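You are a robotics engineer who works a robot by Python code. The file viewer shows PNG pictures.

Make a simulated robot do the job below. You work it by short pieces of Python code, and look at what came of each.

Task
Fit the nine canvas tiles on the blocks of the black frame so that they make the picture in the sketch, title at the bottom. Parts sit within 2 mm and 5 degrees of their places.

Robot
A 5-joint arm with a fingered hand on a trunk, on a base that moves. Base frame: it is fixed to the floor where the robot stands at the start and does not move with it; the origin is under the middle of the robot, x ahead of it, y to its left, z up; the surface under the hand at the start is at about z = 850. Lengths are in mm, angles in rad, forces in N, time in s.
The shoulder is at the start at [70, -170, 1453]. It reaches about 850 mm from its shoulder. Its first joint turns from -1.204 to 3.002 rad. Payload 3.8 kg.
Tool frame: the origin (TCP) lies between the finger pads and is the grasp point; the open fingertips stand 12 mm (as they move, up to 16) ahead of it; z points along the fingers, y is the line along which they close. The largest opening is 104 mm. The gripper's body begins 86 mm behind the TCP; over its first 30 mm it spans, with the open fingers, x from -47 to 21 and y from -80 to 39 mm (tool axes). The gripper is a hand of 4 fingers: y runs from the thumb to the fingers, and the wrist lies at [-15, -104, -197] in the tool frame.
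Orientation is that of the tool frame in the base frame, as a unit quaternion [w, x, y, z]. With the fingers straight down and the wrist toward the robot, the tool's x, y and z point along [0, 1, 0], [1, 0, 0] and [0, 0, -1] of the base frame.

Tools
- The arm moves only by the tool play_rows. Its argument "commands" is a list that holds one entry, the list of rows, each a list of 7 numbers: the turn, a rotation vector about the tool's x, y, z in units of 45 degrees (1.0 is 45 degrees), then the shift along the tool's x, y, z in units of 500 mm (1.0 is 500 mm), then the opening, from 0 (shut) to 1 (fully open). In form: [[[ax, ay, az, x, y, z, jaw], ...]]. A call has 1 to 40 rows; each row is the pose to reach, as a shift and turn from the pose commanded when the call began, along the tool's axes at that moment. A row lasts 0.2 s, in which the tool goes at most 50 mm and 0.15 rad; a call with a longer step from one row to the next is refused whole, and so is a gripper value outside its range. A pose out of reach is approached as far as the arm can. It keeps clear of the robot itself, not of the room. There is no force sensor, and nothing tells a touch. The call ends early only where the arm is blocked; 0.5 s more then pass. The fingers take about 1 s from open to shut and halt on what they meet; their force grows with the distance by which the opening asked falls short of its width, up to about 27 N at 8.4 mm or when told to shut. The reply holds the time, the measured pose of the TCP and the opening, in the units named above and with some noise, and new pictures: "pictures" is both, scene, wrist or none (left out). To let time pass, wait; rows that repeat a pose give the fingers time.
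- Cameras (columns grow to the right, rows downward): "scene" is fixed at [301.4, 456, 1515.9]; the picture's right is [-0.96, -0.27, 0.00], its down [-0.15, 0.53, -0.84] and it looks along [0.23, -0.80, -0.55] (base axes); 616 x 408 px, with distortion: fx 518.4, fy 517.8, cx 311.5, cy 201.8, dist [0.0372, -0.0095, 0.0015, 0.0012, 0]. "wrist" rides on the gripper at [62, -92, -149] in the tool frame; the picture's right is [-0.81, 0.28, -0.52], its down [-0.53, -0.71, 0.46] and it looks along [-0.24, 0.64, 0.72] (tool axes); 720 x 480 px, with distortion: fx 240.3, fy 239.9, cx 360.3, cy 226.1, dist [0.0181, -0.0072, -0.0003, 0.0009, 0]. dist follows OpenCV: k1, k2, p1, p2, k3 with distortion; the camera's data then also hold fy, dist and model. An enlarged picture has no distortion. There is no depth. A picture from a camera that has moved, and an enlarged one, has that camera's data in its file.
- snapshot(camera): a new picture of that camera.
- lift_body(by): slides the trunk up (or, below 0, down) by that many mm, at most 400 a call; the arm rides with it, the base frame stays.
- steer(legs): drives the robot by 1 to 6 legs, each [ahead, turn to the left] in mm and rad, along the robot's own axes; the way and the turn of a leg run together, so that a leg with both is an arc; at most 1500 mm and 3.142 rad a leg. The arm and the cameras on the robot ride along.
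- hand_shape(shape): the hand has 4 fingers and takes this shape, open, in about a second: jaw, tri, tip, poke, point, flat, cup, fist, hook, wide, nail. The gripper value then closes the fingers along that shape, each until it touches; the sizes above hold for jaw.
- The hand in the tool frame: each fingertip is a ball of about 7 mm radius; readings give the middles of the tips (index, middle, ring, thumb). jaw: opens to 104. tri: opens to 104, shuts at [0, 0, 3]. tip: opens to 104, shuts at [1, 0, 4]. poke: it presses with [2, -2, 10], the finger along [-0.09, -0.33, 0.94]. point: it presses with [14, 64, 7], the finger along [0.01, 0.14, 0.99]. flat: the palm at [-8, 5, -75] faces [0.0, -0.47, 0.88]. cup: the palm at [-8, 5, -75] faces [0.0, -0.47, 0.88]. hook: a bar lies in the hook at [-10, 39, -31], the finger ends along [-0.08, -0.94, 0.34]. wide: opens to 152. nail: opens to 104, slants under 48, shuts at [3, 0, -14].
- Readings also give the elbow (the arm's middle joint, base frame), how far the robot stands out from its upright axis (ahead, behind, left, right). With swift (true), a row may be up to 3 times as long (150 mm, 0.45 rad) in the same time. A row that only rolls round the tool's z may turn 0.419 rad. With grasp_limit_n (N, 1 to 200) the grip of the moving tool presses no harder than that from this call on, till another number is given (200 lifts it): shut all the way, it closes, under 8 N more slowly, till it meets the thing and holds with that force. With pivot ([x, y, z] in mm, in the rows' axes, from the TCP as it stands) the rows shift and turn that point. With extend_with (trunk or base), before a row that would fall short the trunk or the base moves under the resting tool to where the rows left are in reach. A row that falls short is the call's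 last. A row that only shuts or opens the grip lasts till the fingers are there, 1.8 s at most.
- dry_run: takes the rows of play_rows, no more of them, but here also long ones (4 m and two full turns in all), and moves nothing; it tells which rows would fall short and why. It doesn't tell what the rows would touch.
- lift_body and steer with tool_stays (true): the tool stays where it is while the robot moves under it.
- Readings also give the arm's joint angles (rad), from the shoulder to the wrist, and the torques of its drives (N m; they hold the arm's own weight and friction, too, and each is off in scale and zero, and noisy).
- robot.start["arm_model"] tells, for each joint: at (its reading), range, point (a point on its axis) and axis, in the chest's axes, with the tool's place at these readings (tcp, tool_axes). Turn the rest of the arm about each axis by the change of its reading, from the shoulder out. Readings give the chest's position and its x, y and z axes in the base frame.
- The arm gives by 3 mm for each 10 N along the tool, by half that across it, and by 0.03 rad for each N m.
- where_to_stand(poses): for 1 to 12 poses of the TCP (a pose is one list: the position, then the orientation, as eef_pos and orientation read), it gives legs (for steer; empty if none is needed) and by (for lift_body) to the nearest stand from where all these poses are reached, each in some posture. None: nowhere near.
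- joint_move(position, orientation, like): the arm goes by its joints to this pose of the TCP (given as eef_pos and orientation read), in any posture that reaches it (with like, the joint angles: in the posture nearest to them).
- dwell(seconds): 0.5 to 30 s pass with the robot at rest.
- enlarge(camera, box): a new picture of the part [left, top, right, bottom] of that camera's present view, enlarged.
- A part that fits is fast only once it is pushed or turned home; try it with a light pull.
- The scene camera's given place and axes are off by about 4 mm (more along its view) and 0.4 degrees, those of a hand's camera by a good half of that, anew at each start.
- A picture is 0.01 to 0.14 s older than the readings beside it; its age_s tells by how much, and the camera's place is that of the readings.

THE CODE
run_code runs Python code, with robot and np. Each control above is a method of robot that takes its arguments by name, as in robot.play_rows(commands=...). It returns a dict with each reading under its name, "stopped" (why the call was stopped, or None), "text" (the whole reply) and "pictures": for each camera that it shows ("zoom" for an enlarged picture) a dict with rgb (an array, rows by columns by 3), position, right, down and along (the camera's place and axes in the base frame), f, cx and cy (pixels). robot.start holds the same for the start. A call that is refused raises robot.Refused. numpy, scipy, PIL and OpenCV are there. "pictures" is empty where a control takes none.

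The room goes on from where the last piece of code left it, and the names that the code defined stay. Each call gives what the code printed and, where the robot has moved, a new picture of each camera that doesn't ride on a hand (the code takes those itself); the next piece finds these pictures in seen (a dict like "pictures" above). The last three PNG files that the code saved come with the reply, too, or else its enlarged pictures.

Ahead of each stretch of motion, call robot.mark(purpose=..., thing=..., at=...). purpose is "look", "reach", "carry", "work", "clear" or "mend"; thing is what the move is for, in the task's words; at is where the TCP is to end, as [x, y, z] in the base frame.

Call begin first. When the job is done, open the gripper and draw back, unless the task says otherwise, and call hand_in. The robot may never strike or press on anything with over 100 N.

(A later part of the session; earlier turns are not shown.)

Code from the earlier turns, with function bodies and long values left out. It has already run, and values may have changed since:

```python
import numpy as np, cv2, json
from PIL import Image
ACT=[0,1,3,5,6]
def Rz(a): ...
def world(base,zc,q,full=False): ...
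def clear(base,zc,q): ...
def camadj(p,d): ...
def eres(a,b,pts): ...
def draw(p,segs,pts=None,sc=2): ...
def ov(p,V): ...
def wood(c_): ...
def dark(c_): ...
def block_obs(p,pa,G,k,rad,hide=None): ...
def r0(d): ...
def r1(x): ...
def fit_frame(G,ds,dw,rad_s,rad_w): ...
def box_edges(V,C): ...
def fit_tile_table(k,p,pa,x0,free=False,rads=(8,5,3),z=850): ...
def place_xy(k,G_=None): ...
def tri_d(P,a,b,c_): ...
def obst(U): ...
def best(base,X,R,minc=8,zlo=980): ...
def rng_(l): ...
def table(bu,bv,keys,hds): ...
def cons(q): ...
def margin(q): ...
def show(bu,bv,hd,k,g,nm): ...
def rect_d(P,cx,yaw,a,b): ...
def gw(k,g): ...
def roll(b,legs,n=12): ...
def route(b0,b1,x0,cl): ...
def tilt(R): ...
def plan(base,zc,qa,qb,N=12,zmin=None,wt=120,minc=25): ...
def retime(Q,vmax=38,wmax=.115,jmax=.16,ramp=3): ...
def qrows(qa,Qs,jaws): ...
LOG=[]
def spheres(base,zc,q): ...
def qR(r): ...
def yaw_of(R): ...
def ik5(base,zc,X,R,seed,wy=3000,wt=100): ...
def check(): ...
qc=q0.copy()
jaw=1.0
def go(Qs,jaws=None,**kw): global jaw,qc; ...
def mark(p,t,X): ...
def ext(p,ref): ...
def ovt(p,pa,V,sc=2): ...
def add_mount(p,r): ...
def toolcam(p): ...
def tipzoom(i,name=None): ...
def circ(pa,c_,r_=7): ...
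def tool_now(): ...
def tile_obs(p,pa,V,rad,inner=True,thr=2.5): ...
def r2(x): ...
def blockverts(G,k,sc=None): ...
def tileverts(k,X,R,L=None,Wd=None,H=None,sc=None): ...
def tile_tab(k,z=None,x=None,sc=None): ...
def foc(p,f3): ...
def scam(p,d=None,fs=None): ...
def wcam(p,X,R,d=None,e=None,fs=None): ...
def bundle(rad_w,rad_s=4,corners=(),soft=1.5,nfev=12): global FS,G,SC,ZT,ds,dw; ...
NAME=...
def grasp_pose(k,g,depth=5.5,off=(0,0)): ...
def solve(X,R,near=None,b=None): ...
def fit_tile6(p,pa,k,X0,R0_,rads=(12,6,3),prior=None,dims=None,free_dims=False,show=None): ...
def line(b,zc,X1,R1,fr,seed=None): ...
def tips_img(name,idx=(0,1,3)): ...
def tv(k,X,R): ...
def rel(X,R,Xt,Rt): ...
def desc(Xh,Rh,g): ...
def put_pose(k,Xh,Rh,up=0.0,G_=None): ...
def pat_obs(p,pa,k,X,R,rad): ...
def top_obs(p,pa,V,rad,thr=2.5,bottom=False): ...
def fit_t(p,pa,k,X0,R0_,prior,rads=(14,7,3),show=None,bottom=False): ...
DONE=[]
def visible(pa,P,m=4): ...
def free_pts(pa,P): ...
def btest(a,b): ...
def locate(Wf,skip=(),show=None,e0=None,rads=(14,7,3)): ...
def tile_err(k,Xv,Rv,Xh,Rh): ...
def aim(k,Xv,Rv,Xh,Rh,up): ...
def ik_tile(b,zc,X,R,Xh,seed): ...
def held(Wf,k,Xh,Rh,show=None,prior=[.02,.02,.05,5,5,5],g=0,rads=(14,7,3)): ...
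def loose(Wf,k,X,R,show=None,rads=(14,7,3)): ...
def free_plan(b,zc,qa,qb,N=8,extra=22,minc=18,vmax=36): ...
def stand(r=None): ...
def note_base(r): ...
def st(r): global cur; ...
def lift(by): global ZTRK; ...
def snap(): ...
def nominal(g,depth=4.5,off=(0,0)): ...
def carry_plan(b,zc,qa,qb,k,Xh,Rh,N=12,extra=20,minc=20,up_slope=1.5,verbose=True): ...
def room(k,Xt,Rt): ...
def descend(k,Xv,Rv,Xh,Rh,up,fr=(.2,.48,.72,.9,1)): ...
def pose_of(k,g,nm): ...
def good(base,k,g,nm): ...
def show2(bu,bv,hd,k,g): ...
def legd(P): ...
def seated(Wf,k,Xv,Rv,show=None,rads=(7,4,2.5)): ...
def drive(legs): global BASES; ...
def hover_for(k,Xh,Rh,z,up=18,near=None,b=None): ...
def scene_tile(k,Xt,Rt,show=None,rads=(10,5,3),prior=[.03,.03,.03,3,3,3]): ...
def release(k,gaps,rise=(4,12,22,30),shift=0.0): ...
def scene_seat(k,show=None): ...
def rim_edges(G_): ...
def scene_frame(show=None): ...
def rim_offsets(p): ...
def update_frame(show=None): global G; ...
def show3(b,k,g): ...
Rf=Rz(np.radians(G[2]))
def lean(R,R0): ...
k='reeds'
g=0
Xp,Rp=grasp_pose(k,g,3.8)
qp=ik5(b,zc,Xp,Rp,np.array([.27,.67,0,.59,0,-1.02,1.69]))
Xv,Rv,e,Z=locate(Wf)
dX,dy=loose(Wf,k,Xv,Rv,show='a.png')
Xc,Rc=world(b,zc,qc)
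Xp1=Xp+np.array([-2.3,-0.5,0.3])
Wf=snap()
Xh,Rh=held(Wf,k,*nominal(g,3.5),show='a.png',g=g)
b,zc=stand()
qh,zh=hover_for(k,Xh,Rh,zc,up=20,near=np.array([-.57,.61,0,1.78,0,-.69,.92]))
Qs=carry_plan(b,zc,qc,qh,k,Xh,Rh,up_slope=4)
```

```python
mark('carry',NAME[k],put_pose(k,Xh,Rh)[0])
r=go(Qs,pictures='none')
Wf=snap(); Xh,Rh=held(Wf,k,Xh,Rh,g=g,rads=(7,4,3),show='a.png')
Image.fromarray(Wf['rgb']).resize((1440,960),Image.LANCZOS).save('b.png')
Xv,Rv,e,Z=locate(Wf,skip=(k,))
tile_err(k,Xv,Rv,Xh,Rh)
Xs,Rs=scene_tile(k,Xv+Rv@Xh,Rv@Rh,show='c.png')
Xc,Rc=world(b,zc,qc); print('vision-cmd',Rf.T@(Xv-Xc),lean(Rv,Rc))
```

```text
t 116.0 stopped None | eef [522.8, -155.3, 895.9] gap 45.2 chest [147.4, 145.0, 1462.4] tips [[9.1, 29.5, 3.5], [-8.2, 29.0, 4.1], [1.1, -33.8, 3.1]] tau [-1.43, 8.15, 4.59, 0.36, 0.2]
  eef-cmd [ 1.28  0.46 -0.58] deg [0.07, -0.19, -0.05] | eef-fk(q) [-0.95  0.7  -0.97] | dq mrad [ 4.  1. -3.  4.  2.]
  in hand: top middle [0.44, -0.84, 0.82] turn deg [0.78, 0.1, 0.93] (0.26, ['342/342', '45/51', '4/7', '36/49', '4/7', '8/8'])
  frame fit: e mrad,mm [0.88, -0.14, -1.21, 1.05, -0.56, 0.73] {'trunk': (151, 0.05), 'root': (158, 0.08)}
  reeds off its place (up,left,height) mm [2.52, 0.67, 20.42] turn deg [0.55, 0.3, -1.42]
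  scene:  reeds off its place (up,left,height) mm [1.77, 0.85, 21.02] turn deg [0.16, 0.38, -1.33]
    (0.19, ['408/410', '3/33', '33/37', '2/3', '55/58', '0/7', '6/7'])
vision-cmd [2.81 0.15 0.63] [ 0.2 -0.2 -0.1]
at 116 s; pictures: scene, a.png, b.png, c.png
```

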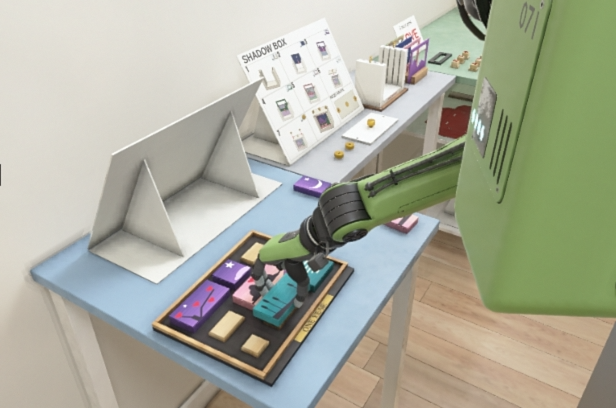

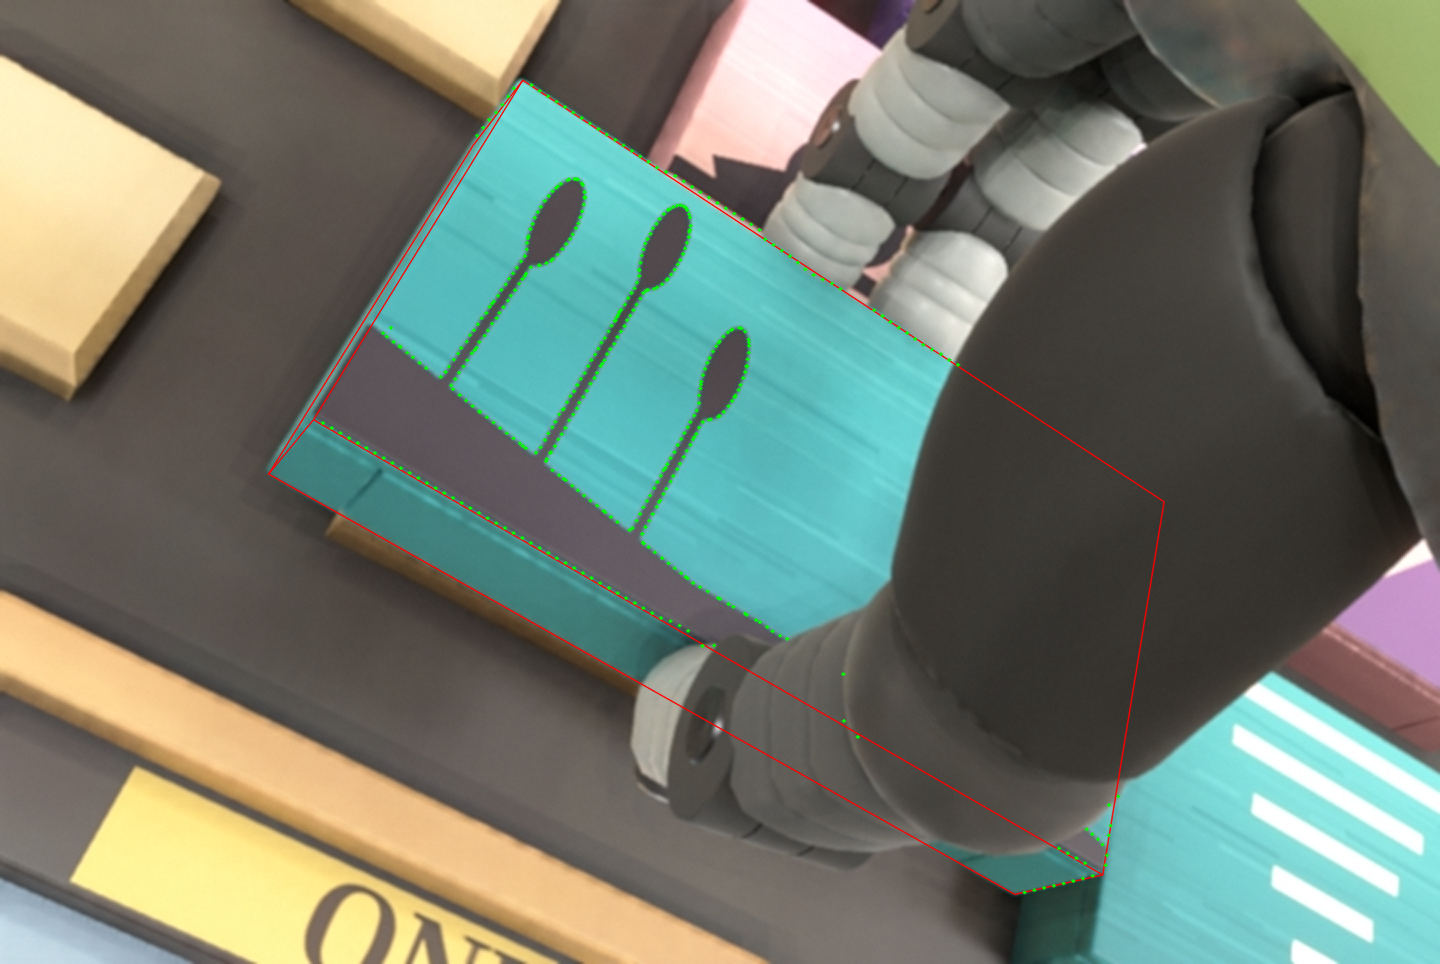

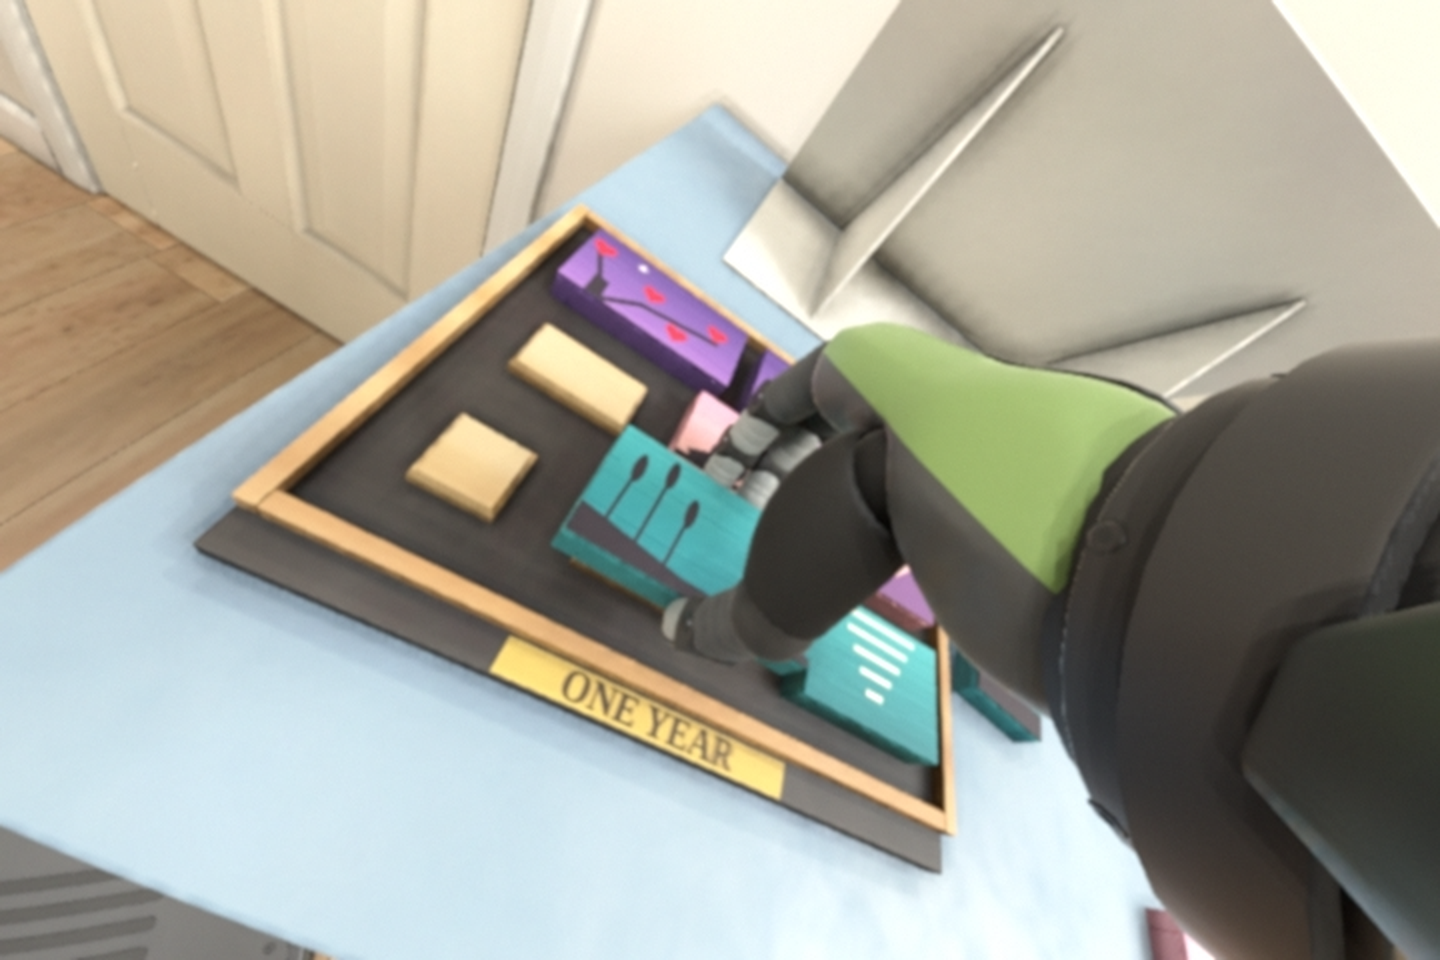

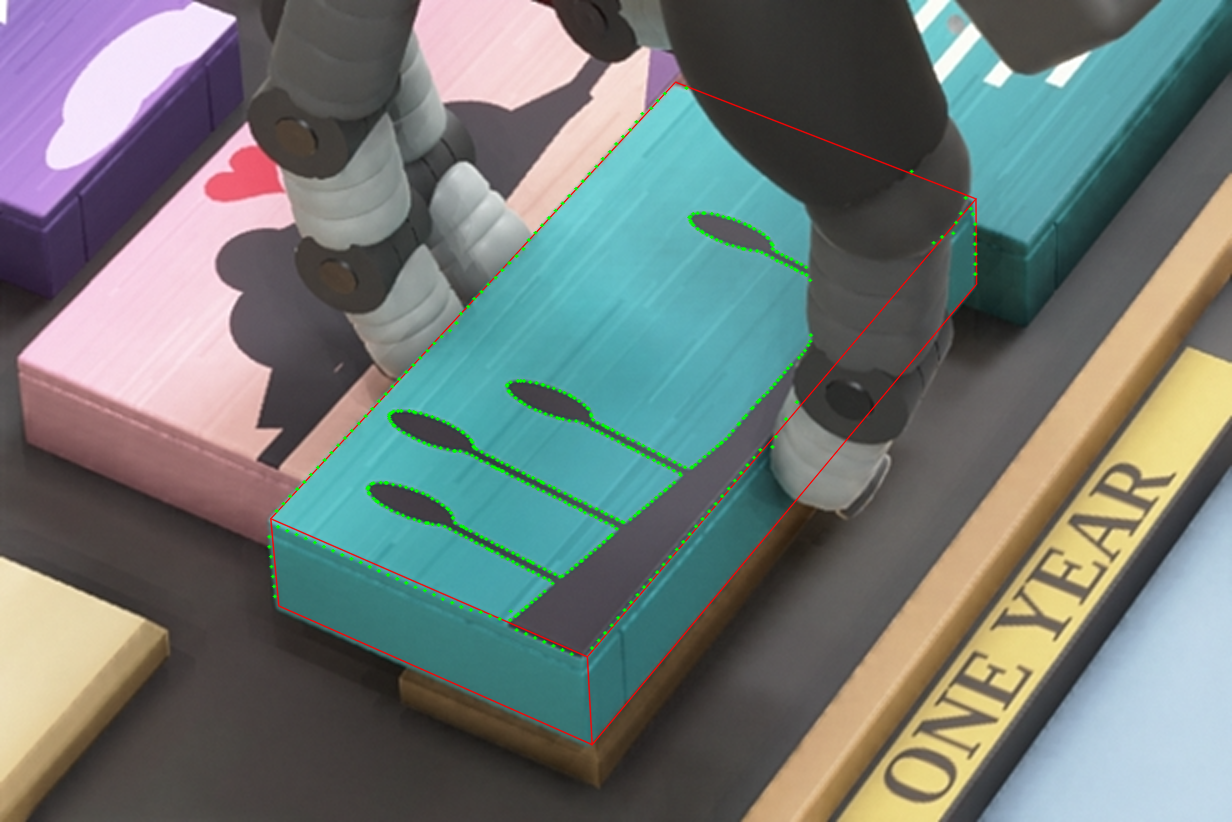

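```python
r=descend(k,Xv+Rf@np.array([0.45,0,0]),Rv,Xh,Rh,up=7.0,fr=(.25,.6,.88,1))
Wf=snap(); Xh,Rh=held(Wf,k,Xh,Rh,g=g,rads=(7,4,3),show='a.png')
Xv,Rv,e,Z=locate(Wf,skip=(k,),e0=e)
tile_err(k,Xv,Rv,Xh,Rh)
Xs,Rs=scene_tile(k,Xv+Rv@Xh,Rv@Rh,show='c.png')
Xbd,Rbd=scene_seat('birds')
for tp in (cur['fingertips'][0],cur['fingertips'][1]): print('tip rel. to the near top edge of birds',Rf.T@(Xv+Rv@np.array(tp)-place_xy('birds'))-[-25.2,0,16.3])
```

```text
tile tilt on the way down [0.8, 0.3, 0.4, 0.4]
t 117.0 stopped None | eef [519.5, -155.6, 882.5] gap 44.8 chest [147.5, 145.0, 1462.4] tips [[9.1, 29.5, 3.5], [-8.2, 29.0, 4.1], [-1.4, -33.1, 2.4]] tau [-0.69, 7.47, 4.33, 0.41, 0.14]
  eef-cmd [ 0.98  0.06 -0.57] deg [0.09, -0.3, -0.26] | eef-fk(q) [-0.59  0.97 -0.73] | dq mrad [ 2.  2. -4.  3.  7.]
  in hand: top middle [-0.16, -1.01, 0.77] turn deg [0.72, 0.19, -0.54] (0.26, ['341/341', '46/52', '7/7', '49/51', '1/7', '7/7'])
  frame fit: e mrad,mm [0.91, 0.51, 0.12, 0.78, -0.21, 1.04] {'trunk': (156, 0.11), 'root': (157, 0.15)}
  reeds off its place (up,left,height) mm [-1.31, -0.94, 7.27] turn deg [0.3, 0.34, 1.33]
  scene:  reeds off its place (up,left,height) mm [-1.93, -0.17, 8.87] turn deg [0.02, 0.42, 1.23]
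    (0.21, ['413/413', '2/33', '27/32', '2/4', '56/57', '3/7', '6/7'])
  scene:  birds off its place (up,left,height) mm [0.12, -0.09, -0.07] turn deg [0.0, -0.1, -0.56]
    (0.12, ['256/270', '32/32', '31/37', '4/5', '45/48', '7/7', '5/6'])
tip rel. to the near top edge of birds [-10.39  33.51   4.75]
tip rel. to the near top edge of birds [-10.65  16.2    4.12]
at 117 s; pictures: scene, a.png, c.png
```

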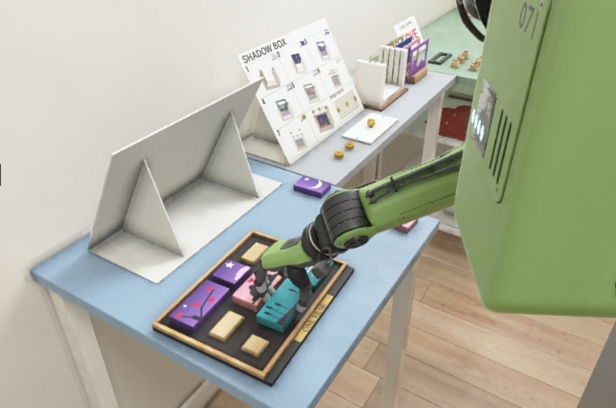

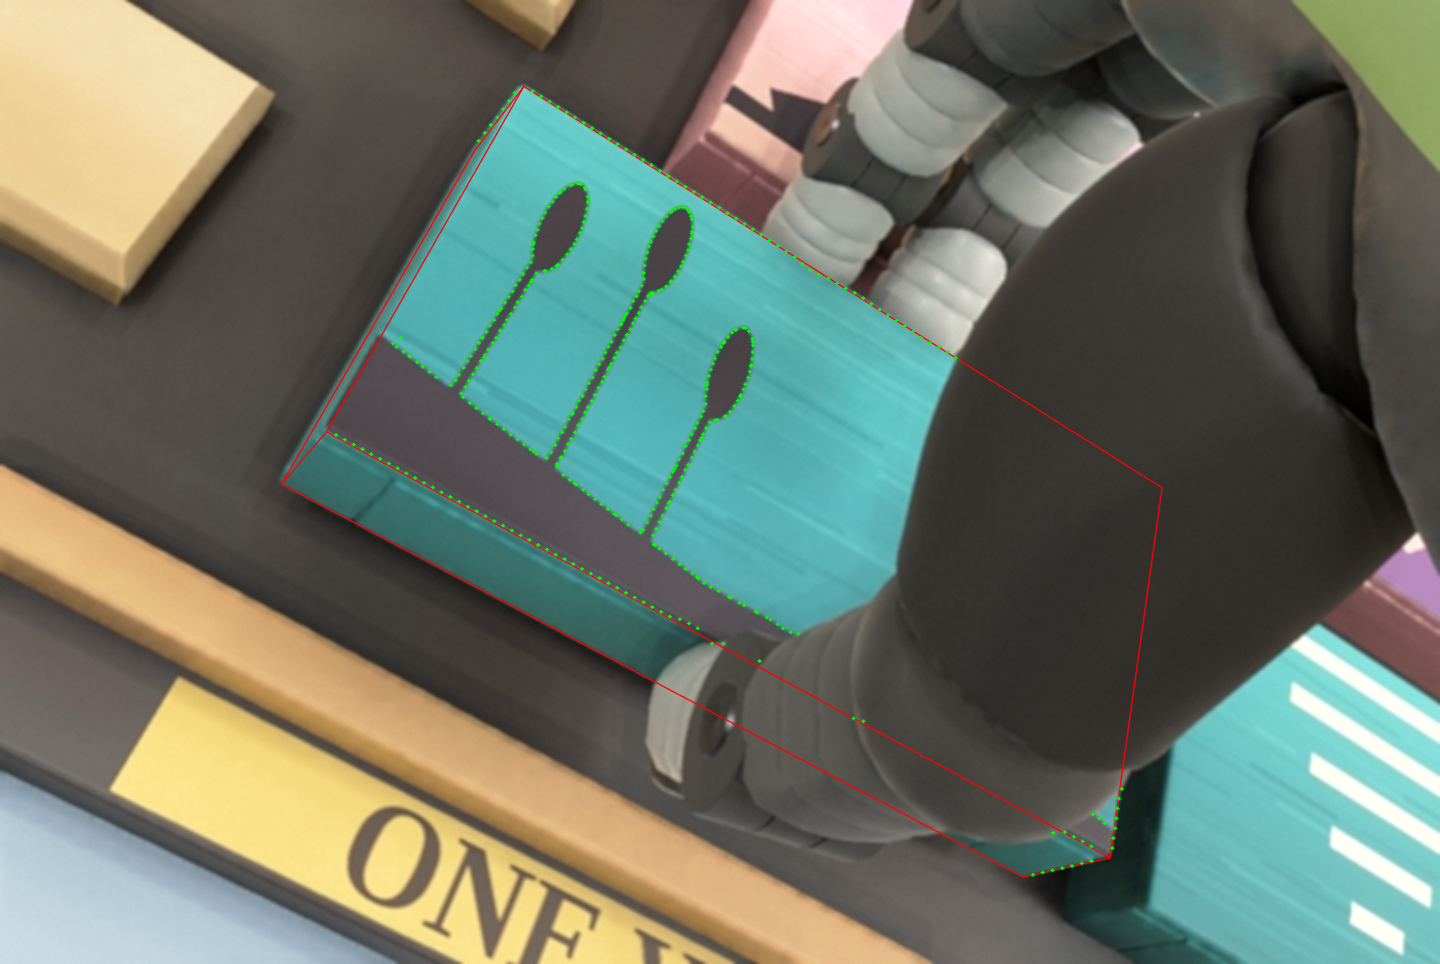

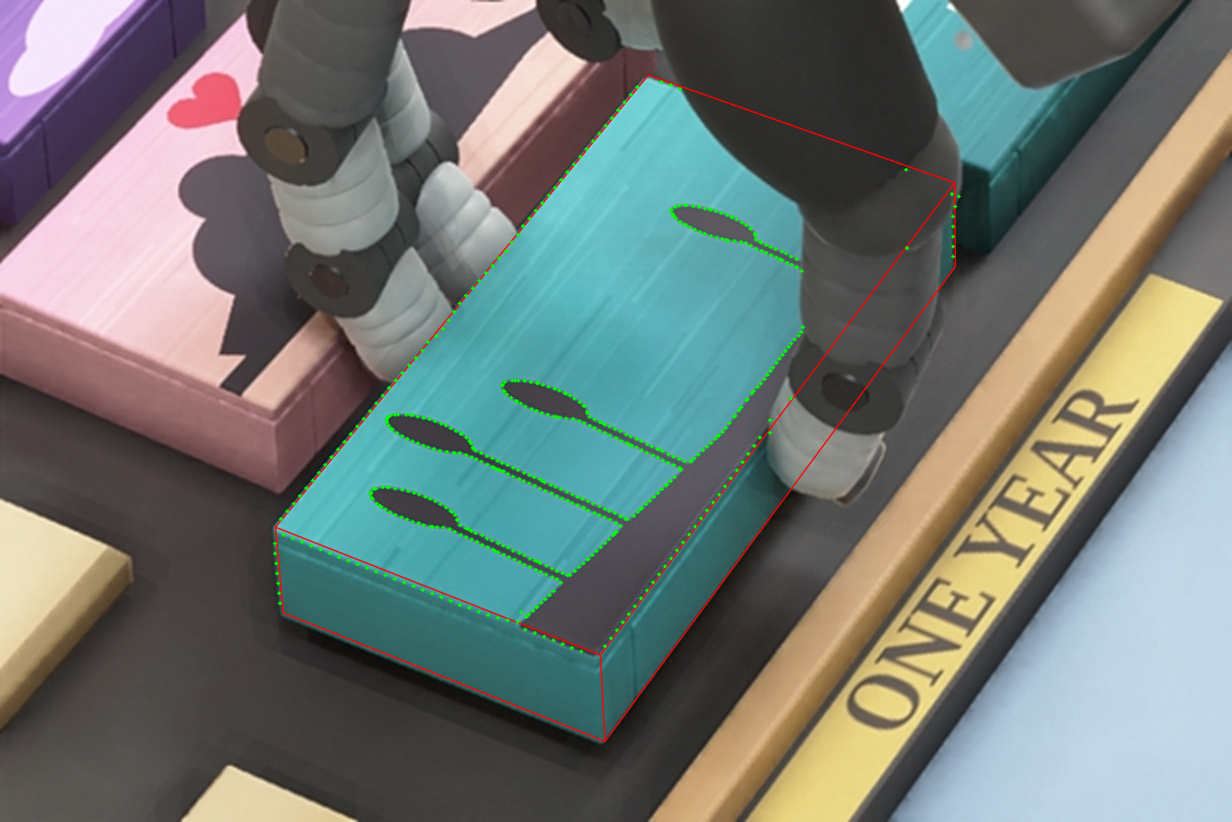

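```python
b,zc=stand(); Xc,Rc=world(b,zc,qc)
Qs=line(b,zc,Xc+Rf@np.array([0.6,0.5,-0.5]),Rz(np.radians(-1.0))@Rc,(1,))
r=go(Qs,pictures='none')
Wf=snap(); Xh,Rh=held(Wf,k,Xh,Rh,g=g,rads=(7,4,3))
Xv,Rv,e,Z=locate(Wf,skip=(k,),e0=e)
tile_err(k,Xv,Rv,Xh,Rh)
Xs,Rs=scene_tile(k,Xv+Rv@Xh,Rv@Rh,show='c.png')
for tp in (cur['fingertips'][0],cur['fingertips'][1]): print('tip rel. to the near top edge of birds',Rf.T@(Xv+Rv@np.array(tp)-place_xy('birds'))-[-25.2,0,16.3])
```

```text
t 117.7 stopped None | eef [520.2, -155.8, 882.7] gap 44.8 chest [147.6, 145.0, 1462.4] tips [[9.1, 29.5, 3.5], [-8.2, 29.0, 4.1], [-1.4, -33.1, 2.4]] tau [-0.52, 7.52, 4.76, 0.29, 0.16]
  eef-cmd [ 0.99 -0.48  0.13] deg [0.23, -0.42, 0.0] | eef-fk(q) [-1.69 -0.12 -0.72] | dq mrad [ 3.  3. -3.  8.  3.]
  in hand: top middle [-0.35, -0.95, 0.76] turn deg [0.84, 0.25, -0.93] (0.26, ['340/340', '44/50', '7/8', '50/52', '0/7', '8/8'])
  frame fit: e mrad,mm [0.18, 1.0, 1.38, 0.3, -0.16, -0.28] {'trunk': (158, 0.12), 'root': (157, 0.12)}
  reeds off its place (up,left,height) mm [-0.67, -0.49, 6.15] turn deg [0.55, 0.61, 1.11]
  scene:  reeds off its place (up,left,height) mm [-1.26, 0.17, 7.47] turn deg [0.24, 0.75, 1.03]
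    (0.21, ['412/412', '1/33', '27/33', '56/57', '1/7', '7/7'])
tip rel. to the near top edge of birds [-9.64 33.77  3.58]
tip rel. to the near top edge of birds [-10.08  16.47   2.89]
at 118 s; pictures: scene, c.png
```

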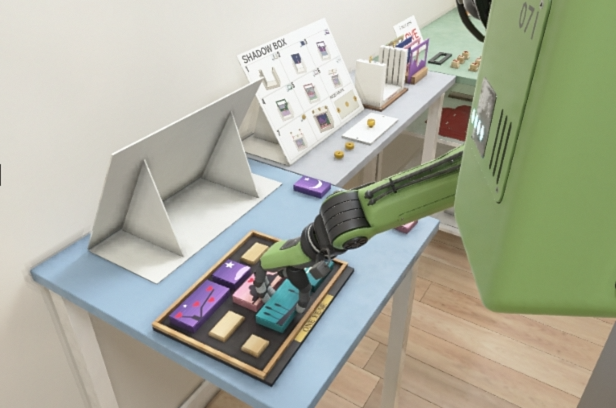

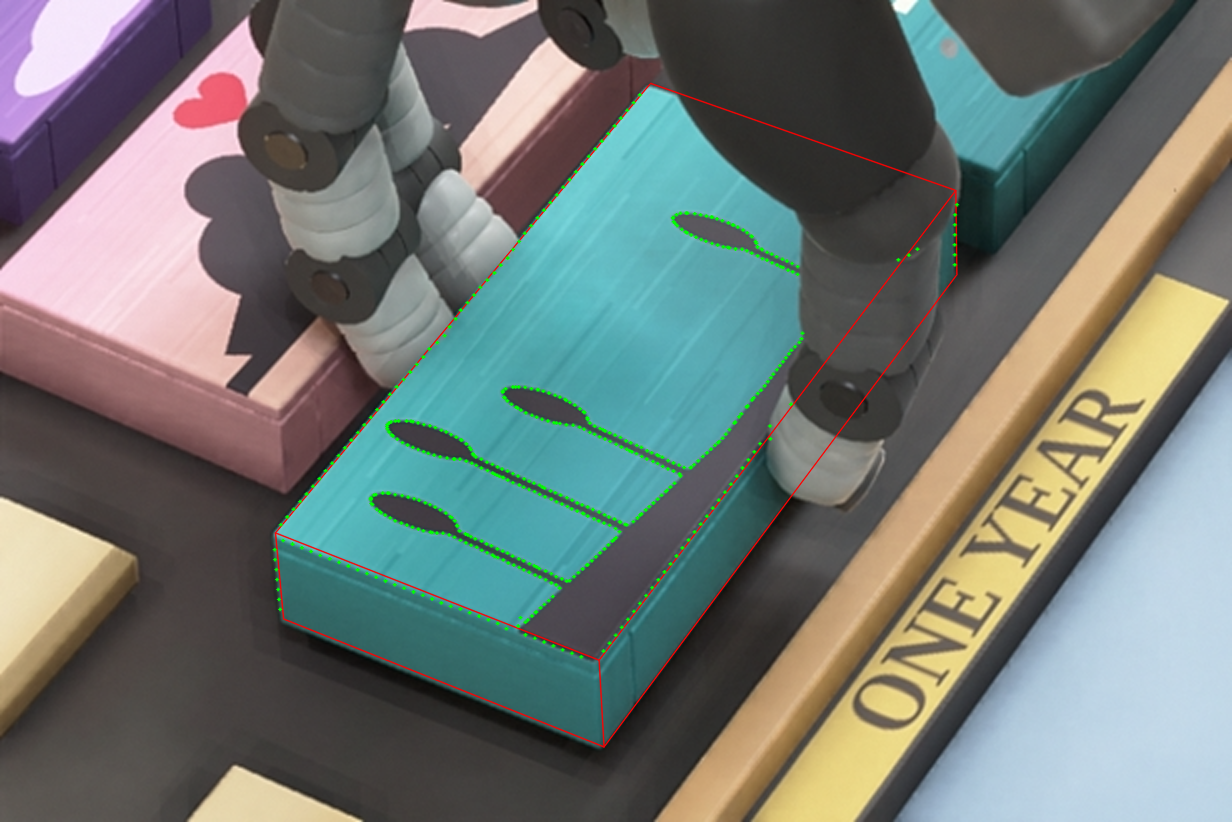

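```python
b,zc=stand(); Xc,Rc=world(b,zc,qc)
Qs=line(b,zc,Xc+[0,0,1.2],Rc,(1,))
mark('clear',NAME[k],Xc+[0,0,28])
r=go(Qs+Qs,[51.6/104]*2,pictures='none')
scene_seat(k,show='c.png'); scene_seat('birds'); update_frame()
```

```text
t 118.6 stopped None | eef [521.7, -156.4, 882.2] gap 51.0 chest [147.3, 145.0, 1462.4] tips [[9.2, 31.6, 3.6], [-9.3, 31.1, 3.5], [-1.5, -36.6, 2.9]] tau [-1.09, 8.27, 4.53, 0.35, 0.16]
  eef-cmd [ 2.52 -1.06 -1.57] deg [0.17, -0.32, 0.0] | eef-fk(q) [ 0.3  -0.24 -1.44] | dq mrad [ 3.  2. -7. 11.  4.]
  scene:  reeds off its place (up,left,height) mm [-0.34, -0.03, 0.78] turn deg [0.14, -0.24, -0.19]
    (0.17, ['415/417', '2/33', '33/36', '6/6', '58/58', '3/7', '6/7'])
  scene:  birds off its place (up,left,height) mm [0.74, 0.02, -0.23] turn deg [0.04, -0.15, 0.12]
    (0.14, ['248/261', '33/33', '29/32', '3/6', '41/42', '7/7', '3/5'])
  frame moved since the start by (up,left) mm [0.28, 0.46] deg 0.036 532
at 119 s; pictures: scene, c.png
```

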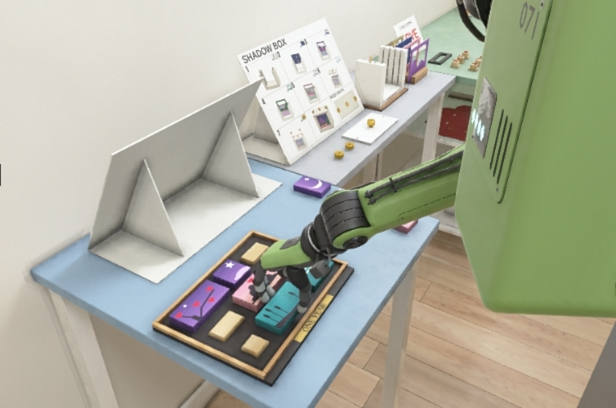

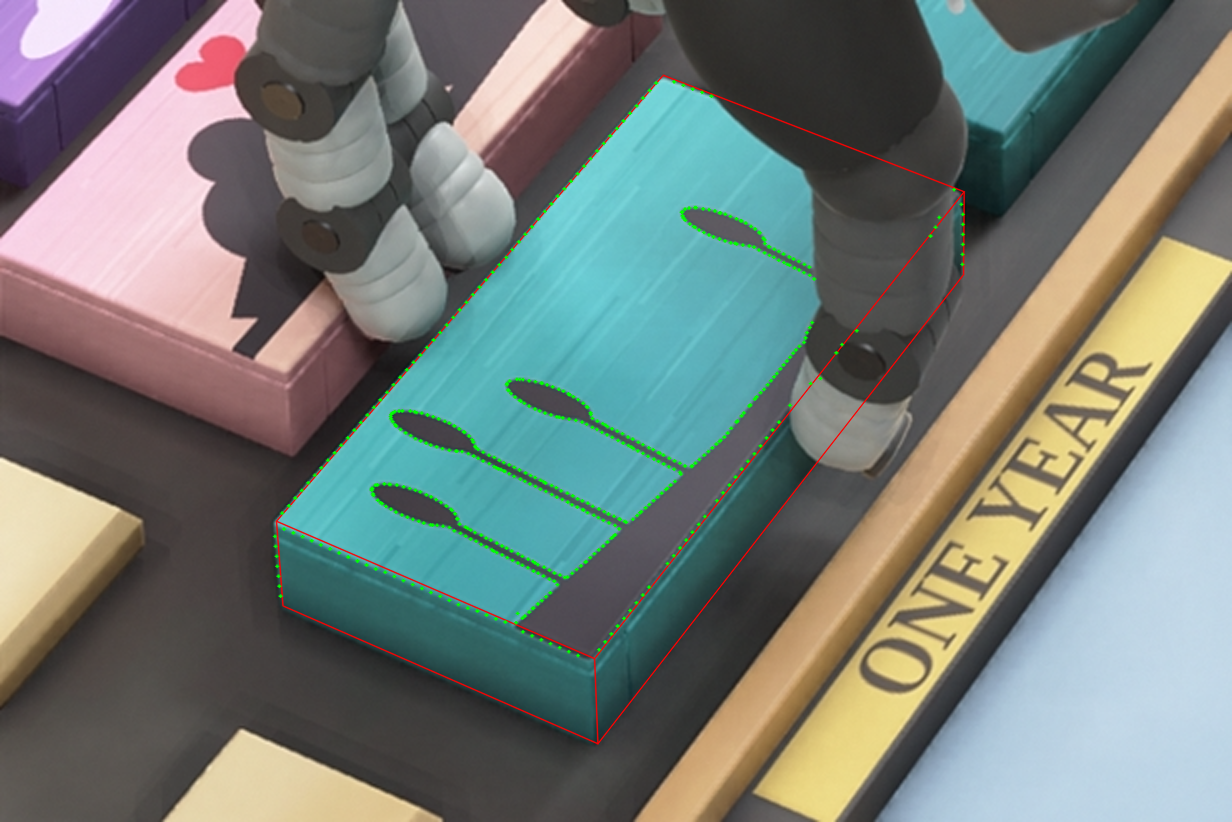

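```python
b,zc=stand(); Xc,Rc=world(b,zc,qc); y_=Rc[:,1]*[1,1,0]; Qs=[]; q=qc
for dz in (3,11,21): q=ik5(b,zc,Xc+[0,0,dz]-y_*0.8,Rc,q); Qs.append(q)
r=go(Qs,pictures='none'); DONE.append(k)
scene_seat(k); scene_seat('birds'); scene_seat('refl')
k='root'; g=0
Xp,Rp=grasp_pose(k,g,4.2)
qp,zp=solve(Xp,Rp); print(qp[ACT],zp)
Qs=free_plan(b,zc,qc,qp)
for q in Qs:
    X,R=world(b,zc,q); print(X.round(0),round(tilt(R),1),round(np.degrees(yaw_of(R))),round(clear(b,zc,q)))
```

```text
t 119.7 stopped None | eef [521.6, -155.0, 904.4] gap 51.9 chest [147.5, 144.9, 1462.4] tips [[9.7, 32.7, 4.0], [-8.9, 33.1, 3.8], [0.2, -33.9, 2.3]] tau [-1.45, 8.21, 4.68, 0.23, 0.19]
  eef-cmd [ 3.21  0.18 -0.37] deg [0.12, -0.28, -0.07] | eef-fk(q) [ 1.39  1.04 -0.32] | dq mrad [ 2.  2. -5.  7.  3.]
  scene:  reeds off its place (up,left,height) mm [-0.46, 0.15, 0.99] turn deg [0.2, -0.22, -0.17]
    (0.2, ['404/410', '5/33', '34/40', '16/19', '58/58', '4/7', '6/7'])
  scene:  birds off its place (up,left,height) mm [0.4, 0.35, 0.24] turn deg [-0.01, -0.09, 0.1]
    (0.19, ['297/315', '33/33', '54/57', '29/30', '38/39', '7/7', '7/7'])
  scene:  refl off its place (up,left,height) mm [0.67, 0.08, -0.08] turn deg [0.3, -0.58, 0.14]
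    (0.52, ['156/158', '19/21', '18/46', '11/11', '4/4', '8/9'])
[-0.87  1.17  1.47 -0.3   1.69] 1398.413984335482
  rows 9 max tilt 2.0 tips low [896.0, 899.0, 901.0, 903.0, 905.0, 909.0, 913.0, 917.0, 920.0] min clr 64.0
[ 520. -165.  907.] 0.6 -13 64
[ 522. -186.  911.] 1.2 -13 68
[ 524. -217.  913.] 1.5 -14 70
[ 524. -249.  915.] 1.5 -16 72
[ 523. -280.  917.] 1.3 -17 74
[ 522. -312.  920.] 0.9 -20 77
[ 520. -343.  925.] 0.5 -22 81
[ 519. -364.  928.] 0.2 -24 85
[ 518. -374.  931.] 0.0 -24 87
at 120 s; pictures: scene, 477_zoom.png, 478_zoom.png, 479_zoom.png
```

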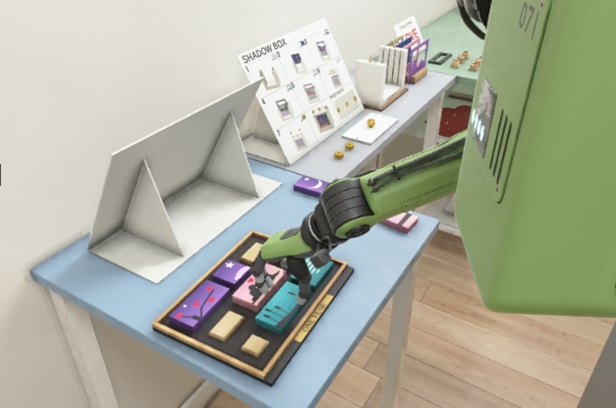

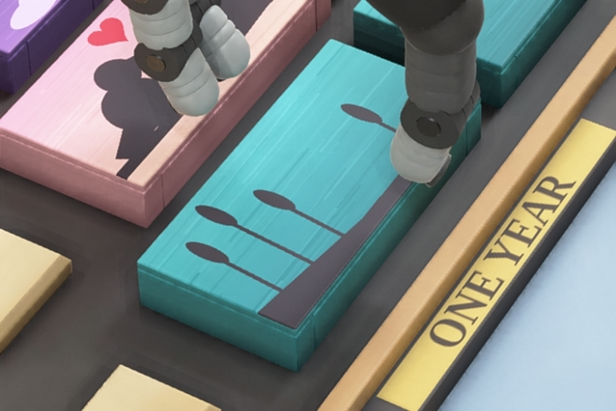

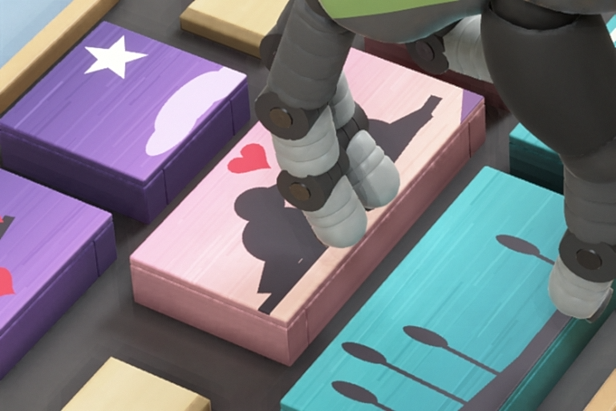

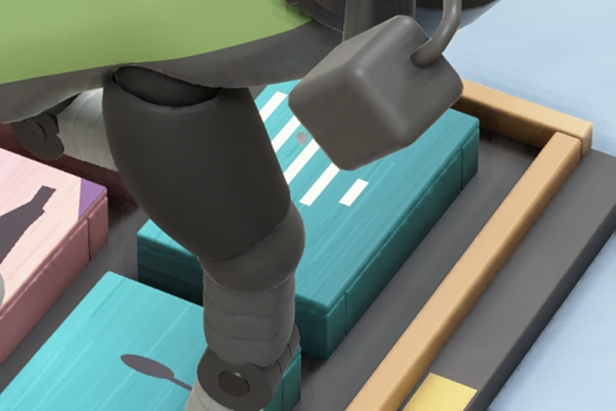

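```python
mark('reach',NAME[k],Xp)
r=go(Qs,[jaw]+[64/104]*(len(Qs)-1),pictures='none')
Wf=snap(); Image.fromarray(Wf['rgb']).resize((1440,960),Image.LANCZOS).save('b.png')
Xv,Rv,e,Z=locate(Wf)
dX,dy=loose(Wf,k,Xv,Rv,show='a.png')
Xc,Rc=world(b,zc,qc); print('vision-cmd',(Xv-Xc),lean(Rv,Rc),'-> tile in command frame',dX-(Xv-Xc))
for kk in ('reeds','refl','birds'): scene_seat(kk)
for kk in ('reeds','refl','birds','hill'): seated(Wf,kk,Xv,Rv)
```

```text
t 121.9 stopped None | eef [519.8, -373.9, 929.6] gap 64.7 chest [147.5, 144.7, 1462.4] tips [[9.3, 39.2, 4.3], [-8.4, 38.7, 3.6], [0.3, -40.1, 3.4]] tau [-0.78, 10.47, 0.62, -0.22, 0.17]
  eef-cmd [ 1.91 -0.09 -1.05] deg [0.2, -0.28, -0.04] | eef-fk(q) [ 2.33  0.39 -0.35] | dq mrad [ 2. -4. -4.  4. -1.]
  frame fit: e mrad,mm [0.22, -0.27, 0.91, 0.12, 1.1, -0.48] {'moon': (175, 0.08)}
  root seen off by [0.01, 1.11, 0.62] -0.12 (0.2, ['110/110', '44/45', '30/33', '44/44', '3/6'])
vision-cmd [ 0.85  0.77 -1.36] [ 0.2 -0.2 -0. ] -> tile in command frame [-0.83  0.34  1.97]
  scene:  reeds off its place (up,left,height) mm [-0.49, 0.27, 1.07] turn deg [0.28, -0.29, -0.15]
    (0.27, ['467/467', '2/33', '57/57', '31/31', '57/57', '6/7', '6/7'])
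  scene:  refl off its place (up,left,height) mm [0.66, 0.04, -0.14] turn deg [0.07, 0.11, -0.47]
    (0.16, ['350/350', '39/39', '38/38', '0/42', '0/9'])
  scene:  birds off its place (up,left,height) mm [0.46, 0.28, 0.16] turn deg [-0.0, -0.05, 0.09]
    (0.13, ['503/503', '32/32', '55/57', '30/30', '58/58', '7/7', '7/7'])
  reeds off its place (up,left,height) mm [0.18, -0.96, 1.19] turn deg [-0.31, -1.09, -0.57]
    (0.14, ['84/84', '56/59', '66/66', '3/5'])
  refl off its place (up,left,height) mm [0.15, 0.24, 0.45] turn deg [-0.84, 0.88, -0.6]
    (0.27, ['330/350', '71/71', '54/54', '29/72', '2/5'])
  birds off its place (up,left,height) mm [0.06, -0.12, 0.83] turn deg [-0.69, 0.21, -0.33]
    (0.31, ['465/465', '14/24', '102/105', '0/19', '113/113', '5/5'])
  hill off its place (up,left,height) mm [-0.98, 0.17, 1.07] turn deg [-0.3, -0.31, -1.03]
    (0.16, ['31/93', '56/56', '56/65', '49/49', '57/57', '5/5', '0/6'])
at 122 s; pictures: scene, b.png, a.png
```

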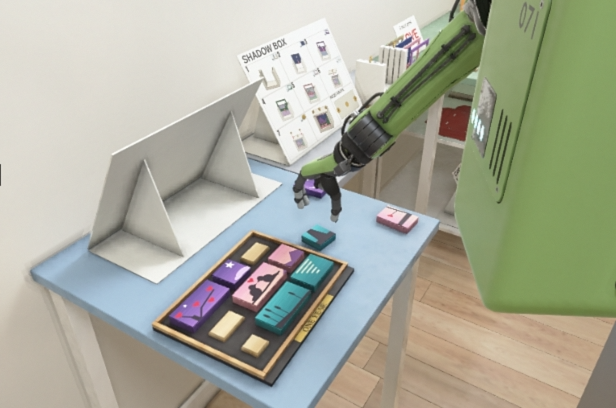

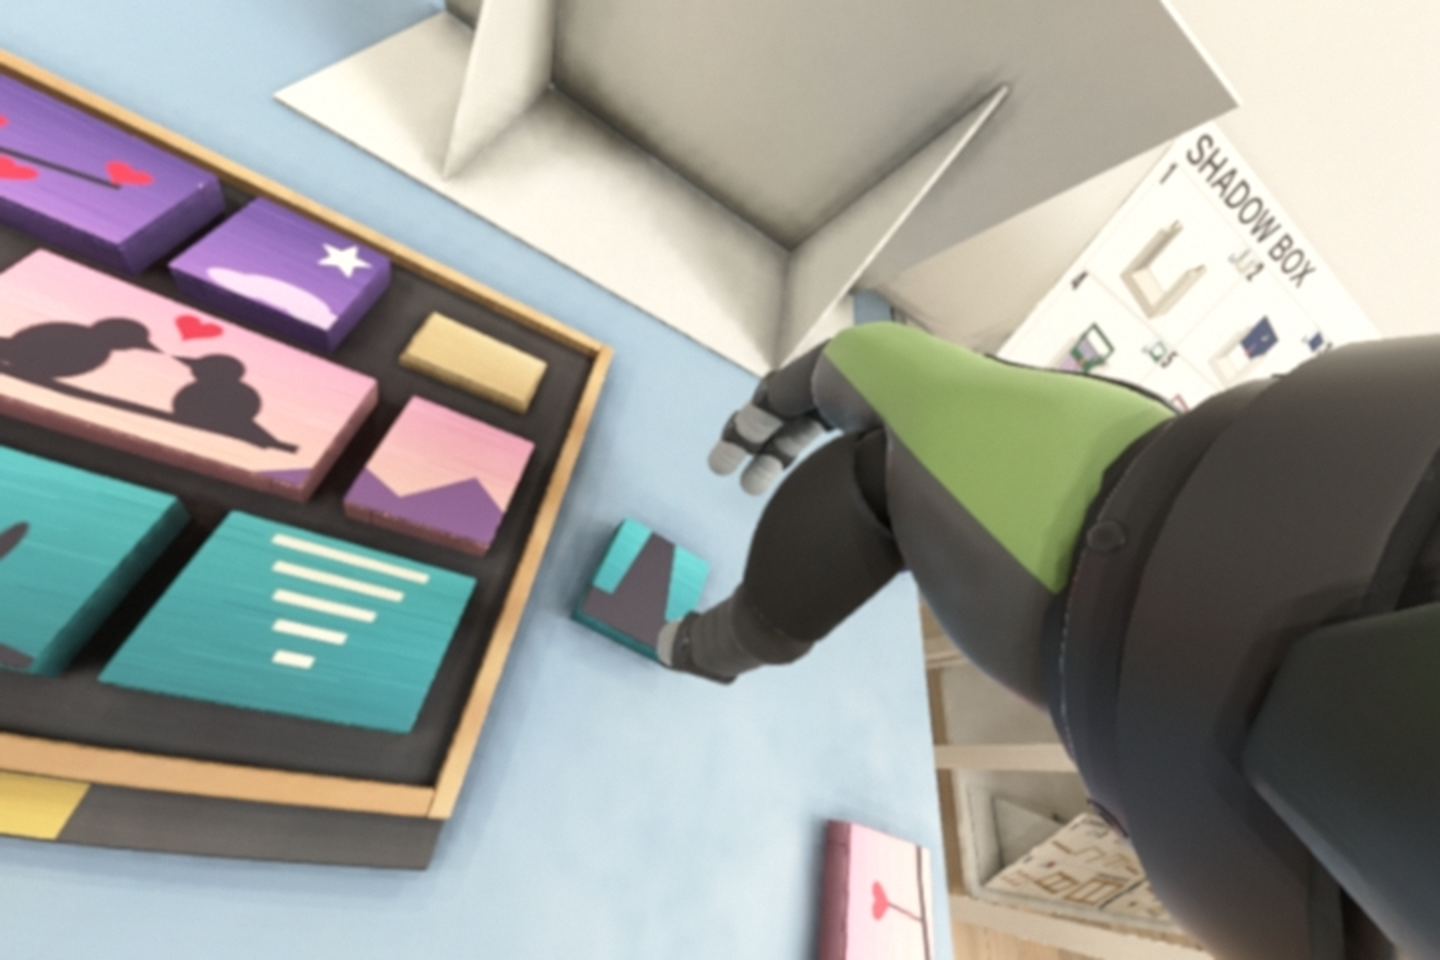

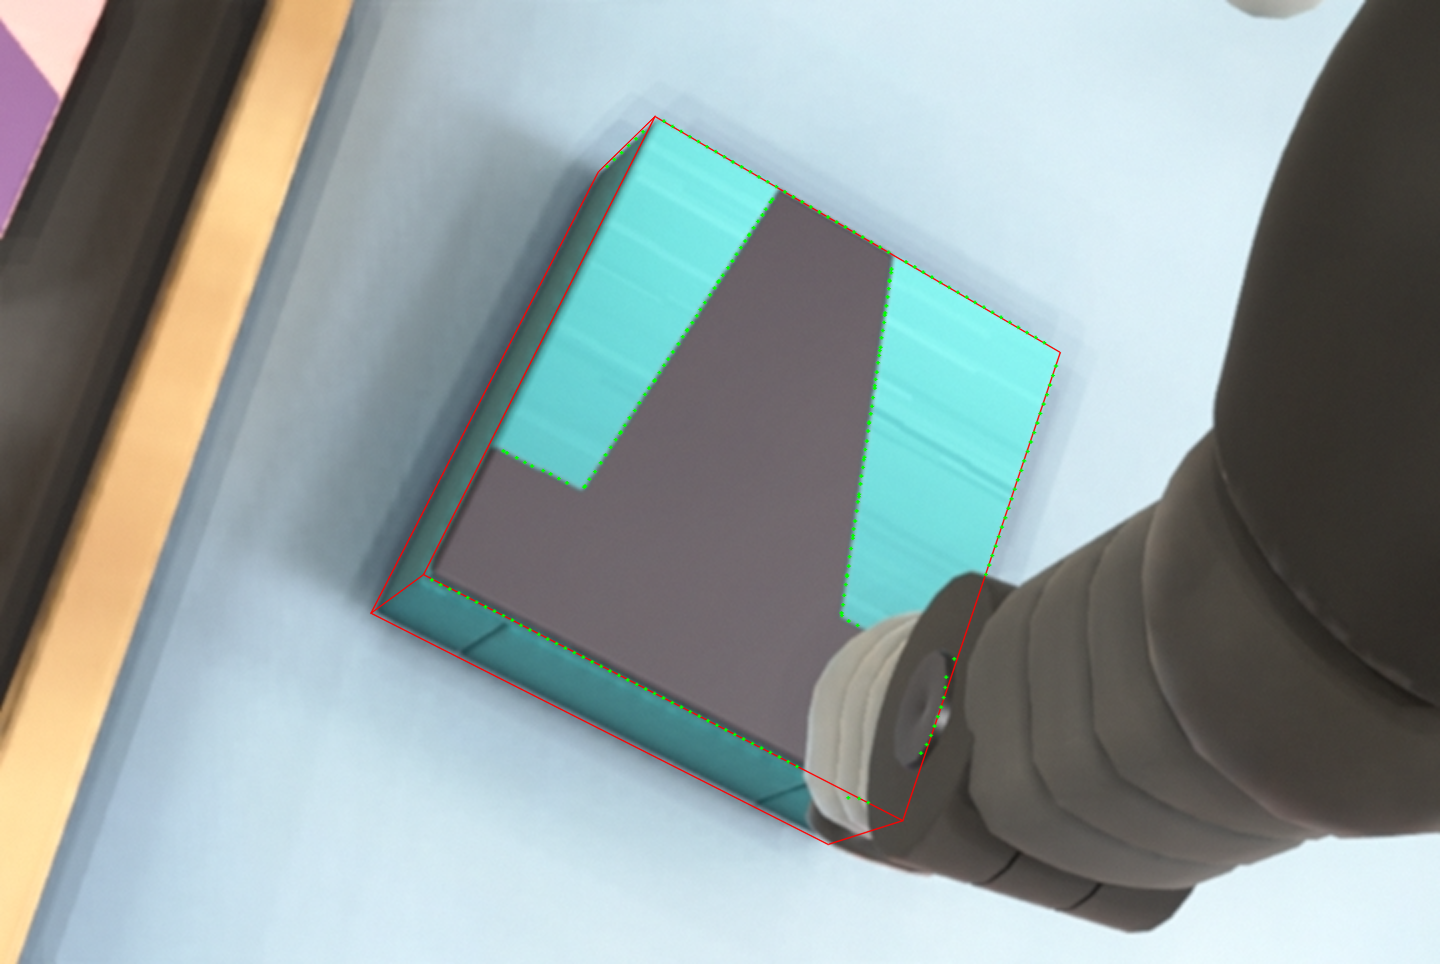

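```python
r=lift(zp-zc)
r=go([qc],[0],grasp_limit_n=8,pictures='none')
ZTRK=float(np.mean([l['chest position'][2] for l in LOG[-2:]])); print(ZTRK)
Wf=snap(); Xh,Rh=held(Wf,k,*nominal(g,4.0),show='a.png',g=g)
b,zc=stand()
qh,zh=hover_for(k,Xh,Rh,zc,up=18,near=np.array([-.48,.52,0,2.23,0,-1.21,.82]))
Qs=carry_plan(b,zc,qc,qh,k,Xh,Rh,up_slope=4)
```

```text
t 123.2 stopped None | eef [519.1, -375.0, 867.2] gap 64.7 chest [148.1, 145.6, 1397.8] tips [[9.3, 39.2, 4.3], [-8.4, 38.7, 3.6], [0.3, -40.1, 3.4]] tau [-0.16, 10.21, 0.12, -0.07, 0.1]
  eef-cmd [ 1.18 -1.21  0.54] deg [0.2, -0.28, -0.04] | eef-fk(q) [-0.16 -0.71  0.34] | dq mrad [ 4. -2. -4.  4. -1.]
t 124.7 stopped None | eef [519.0, -375.1, 867.0] gap 45.6 chest [148.1, 145.4, 1397.8] tips [[8.7, 29.0, 3.3], [-9.1, 27.5, 3.9], [0.4, -32.7, 3.0]] tau [-0.45, 10.12, 0.41, -0.13, 0.13]
  eef-cmd [ 1.06 -1.33  0.34] deg [0.2, -0.28, -0.04] | eef-fk(q) [-0.57 -1.3   0.35] | dq mrad [ 6. -4. -4.  4. -2.]
1397.8
  in hand: top middle [-1.13, -0.6, 0.29] turn deg [-0.26, -0.21, 0.61] (0.35, ['104/104', '47/48', '15/27', '36/36', '8/8', '1/3'])
  put: level at chest 1359.5; at chest 1397.8 tilt on seat 1.5, in hover 0.9; margins 0.46 0.40 [-0.47, 0.47, 2.11, -1.1, 0.77]
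  [ 606. -220.  872.] tilt 1 yaw -23 low 855 clr 28 room 19.0
  [ 621. -209.  884.] tilt 2 yaw -21 low 866 clr 41 room 9.7
  [ 642. -190.  901.] tilt 4 yaw -17 low 882 clr 59 room 14.8
  [ 659. -167.  918.] tilt 5 yaw -14 low 898 clr 77 room 22.3
  [ 670. -139.  932.] tilt 7 yaw -11 low 911 clr 93 room 36.0
  [ 667. -106.  939.] tilt 9 yaw -9 low 918 clr 101 room 42.0
  [654. -76. 939.] tilt 9 yaw -8 low 917 clr 101 room 41.6
  [636. -47. 936.] tilt 9 yaw -8 low 915 clr 98 room 38.7
  [618. -20. 932.] tilt 8 yaw -9 low 911 clr 94 room 35.1
  [598.   7. 927.] tilt 8 yaw -9 low 907 clr 89 room 32.0
  [578.  33. 922.] tilt 6 yaw -10 low 902 clr 83 room 26.5
  [558.  58. 914.] tilt 4 yaw -11 low 895 clr 73 room 18.9
  [546.  73. 903.] tilt 2 yaw -12 low 885 clr 60 room 13.1
  [541.  78. 894.] tilt 1 yaw -12 low 877 clr 49 room 9.5
at 125 s; pictures: scene, a.png
```

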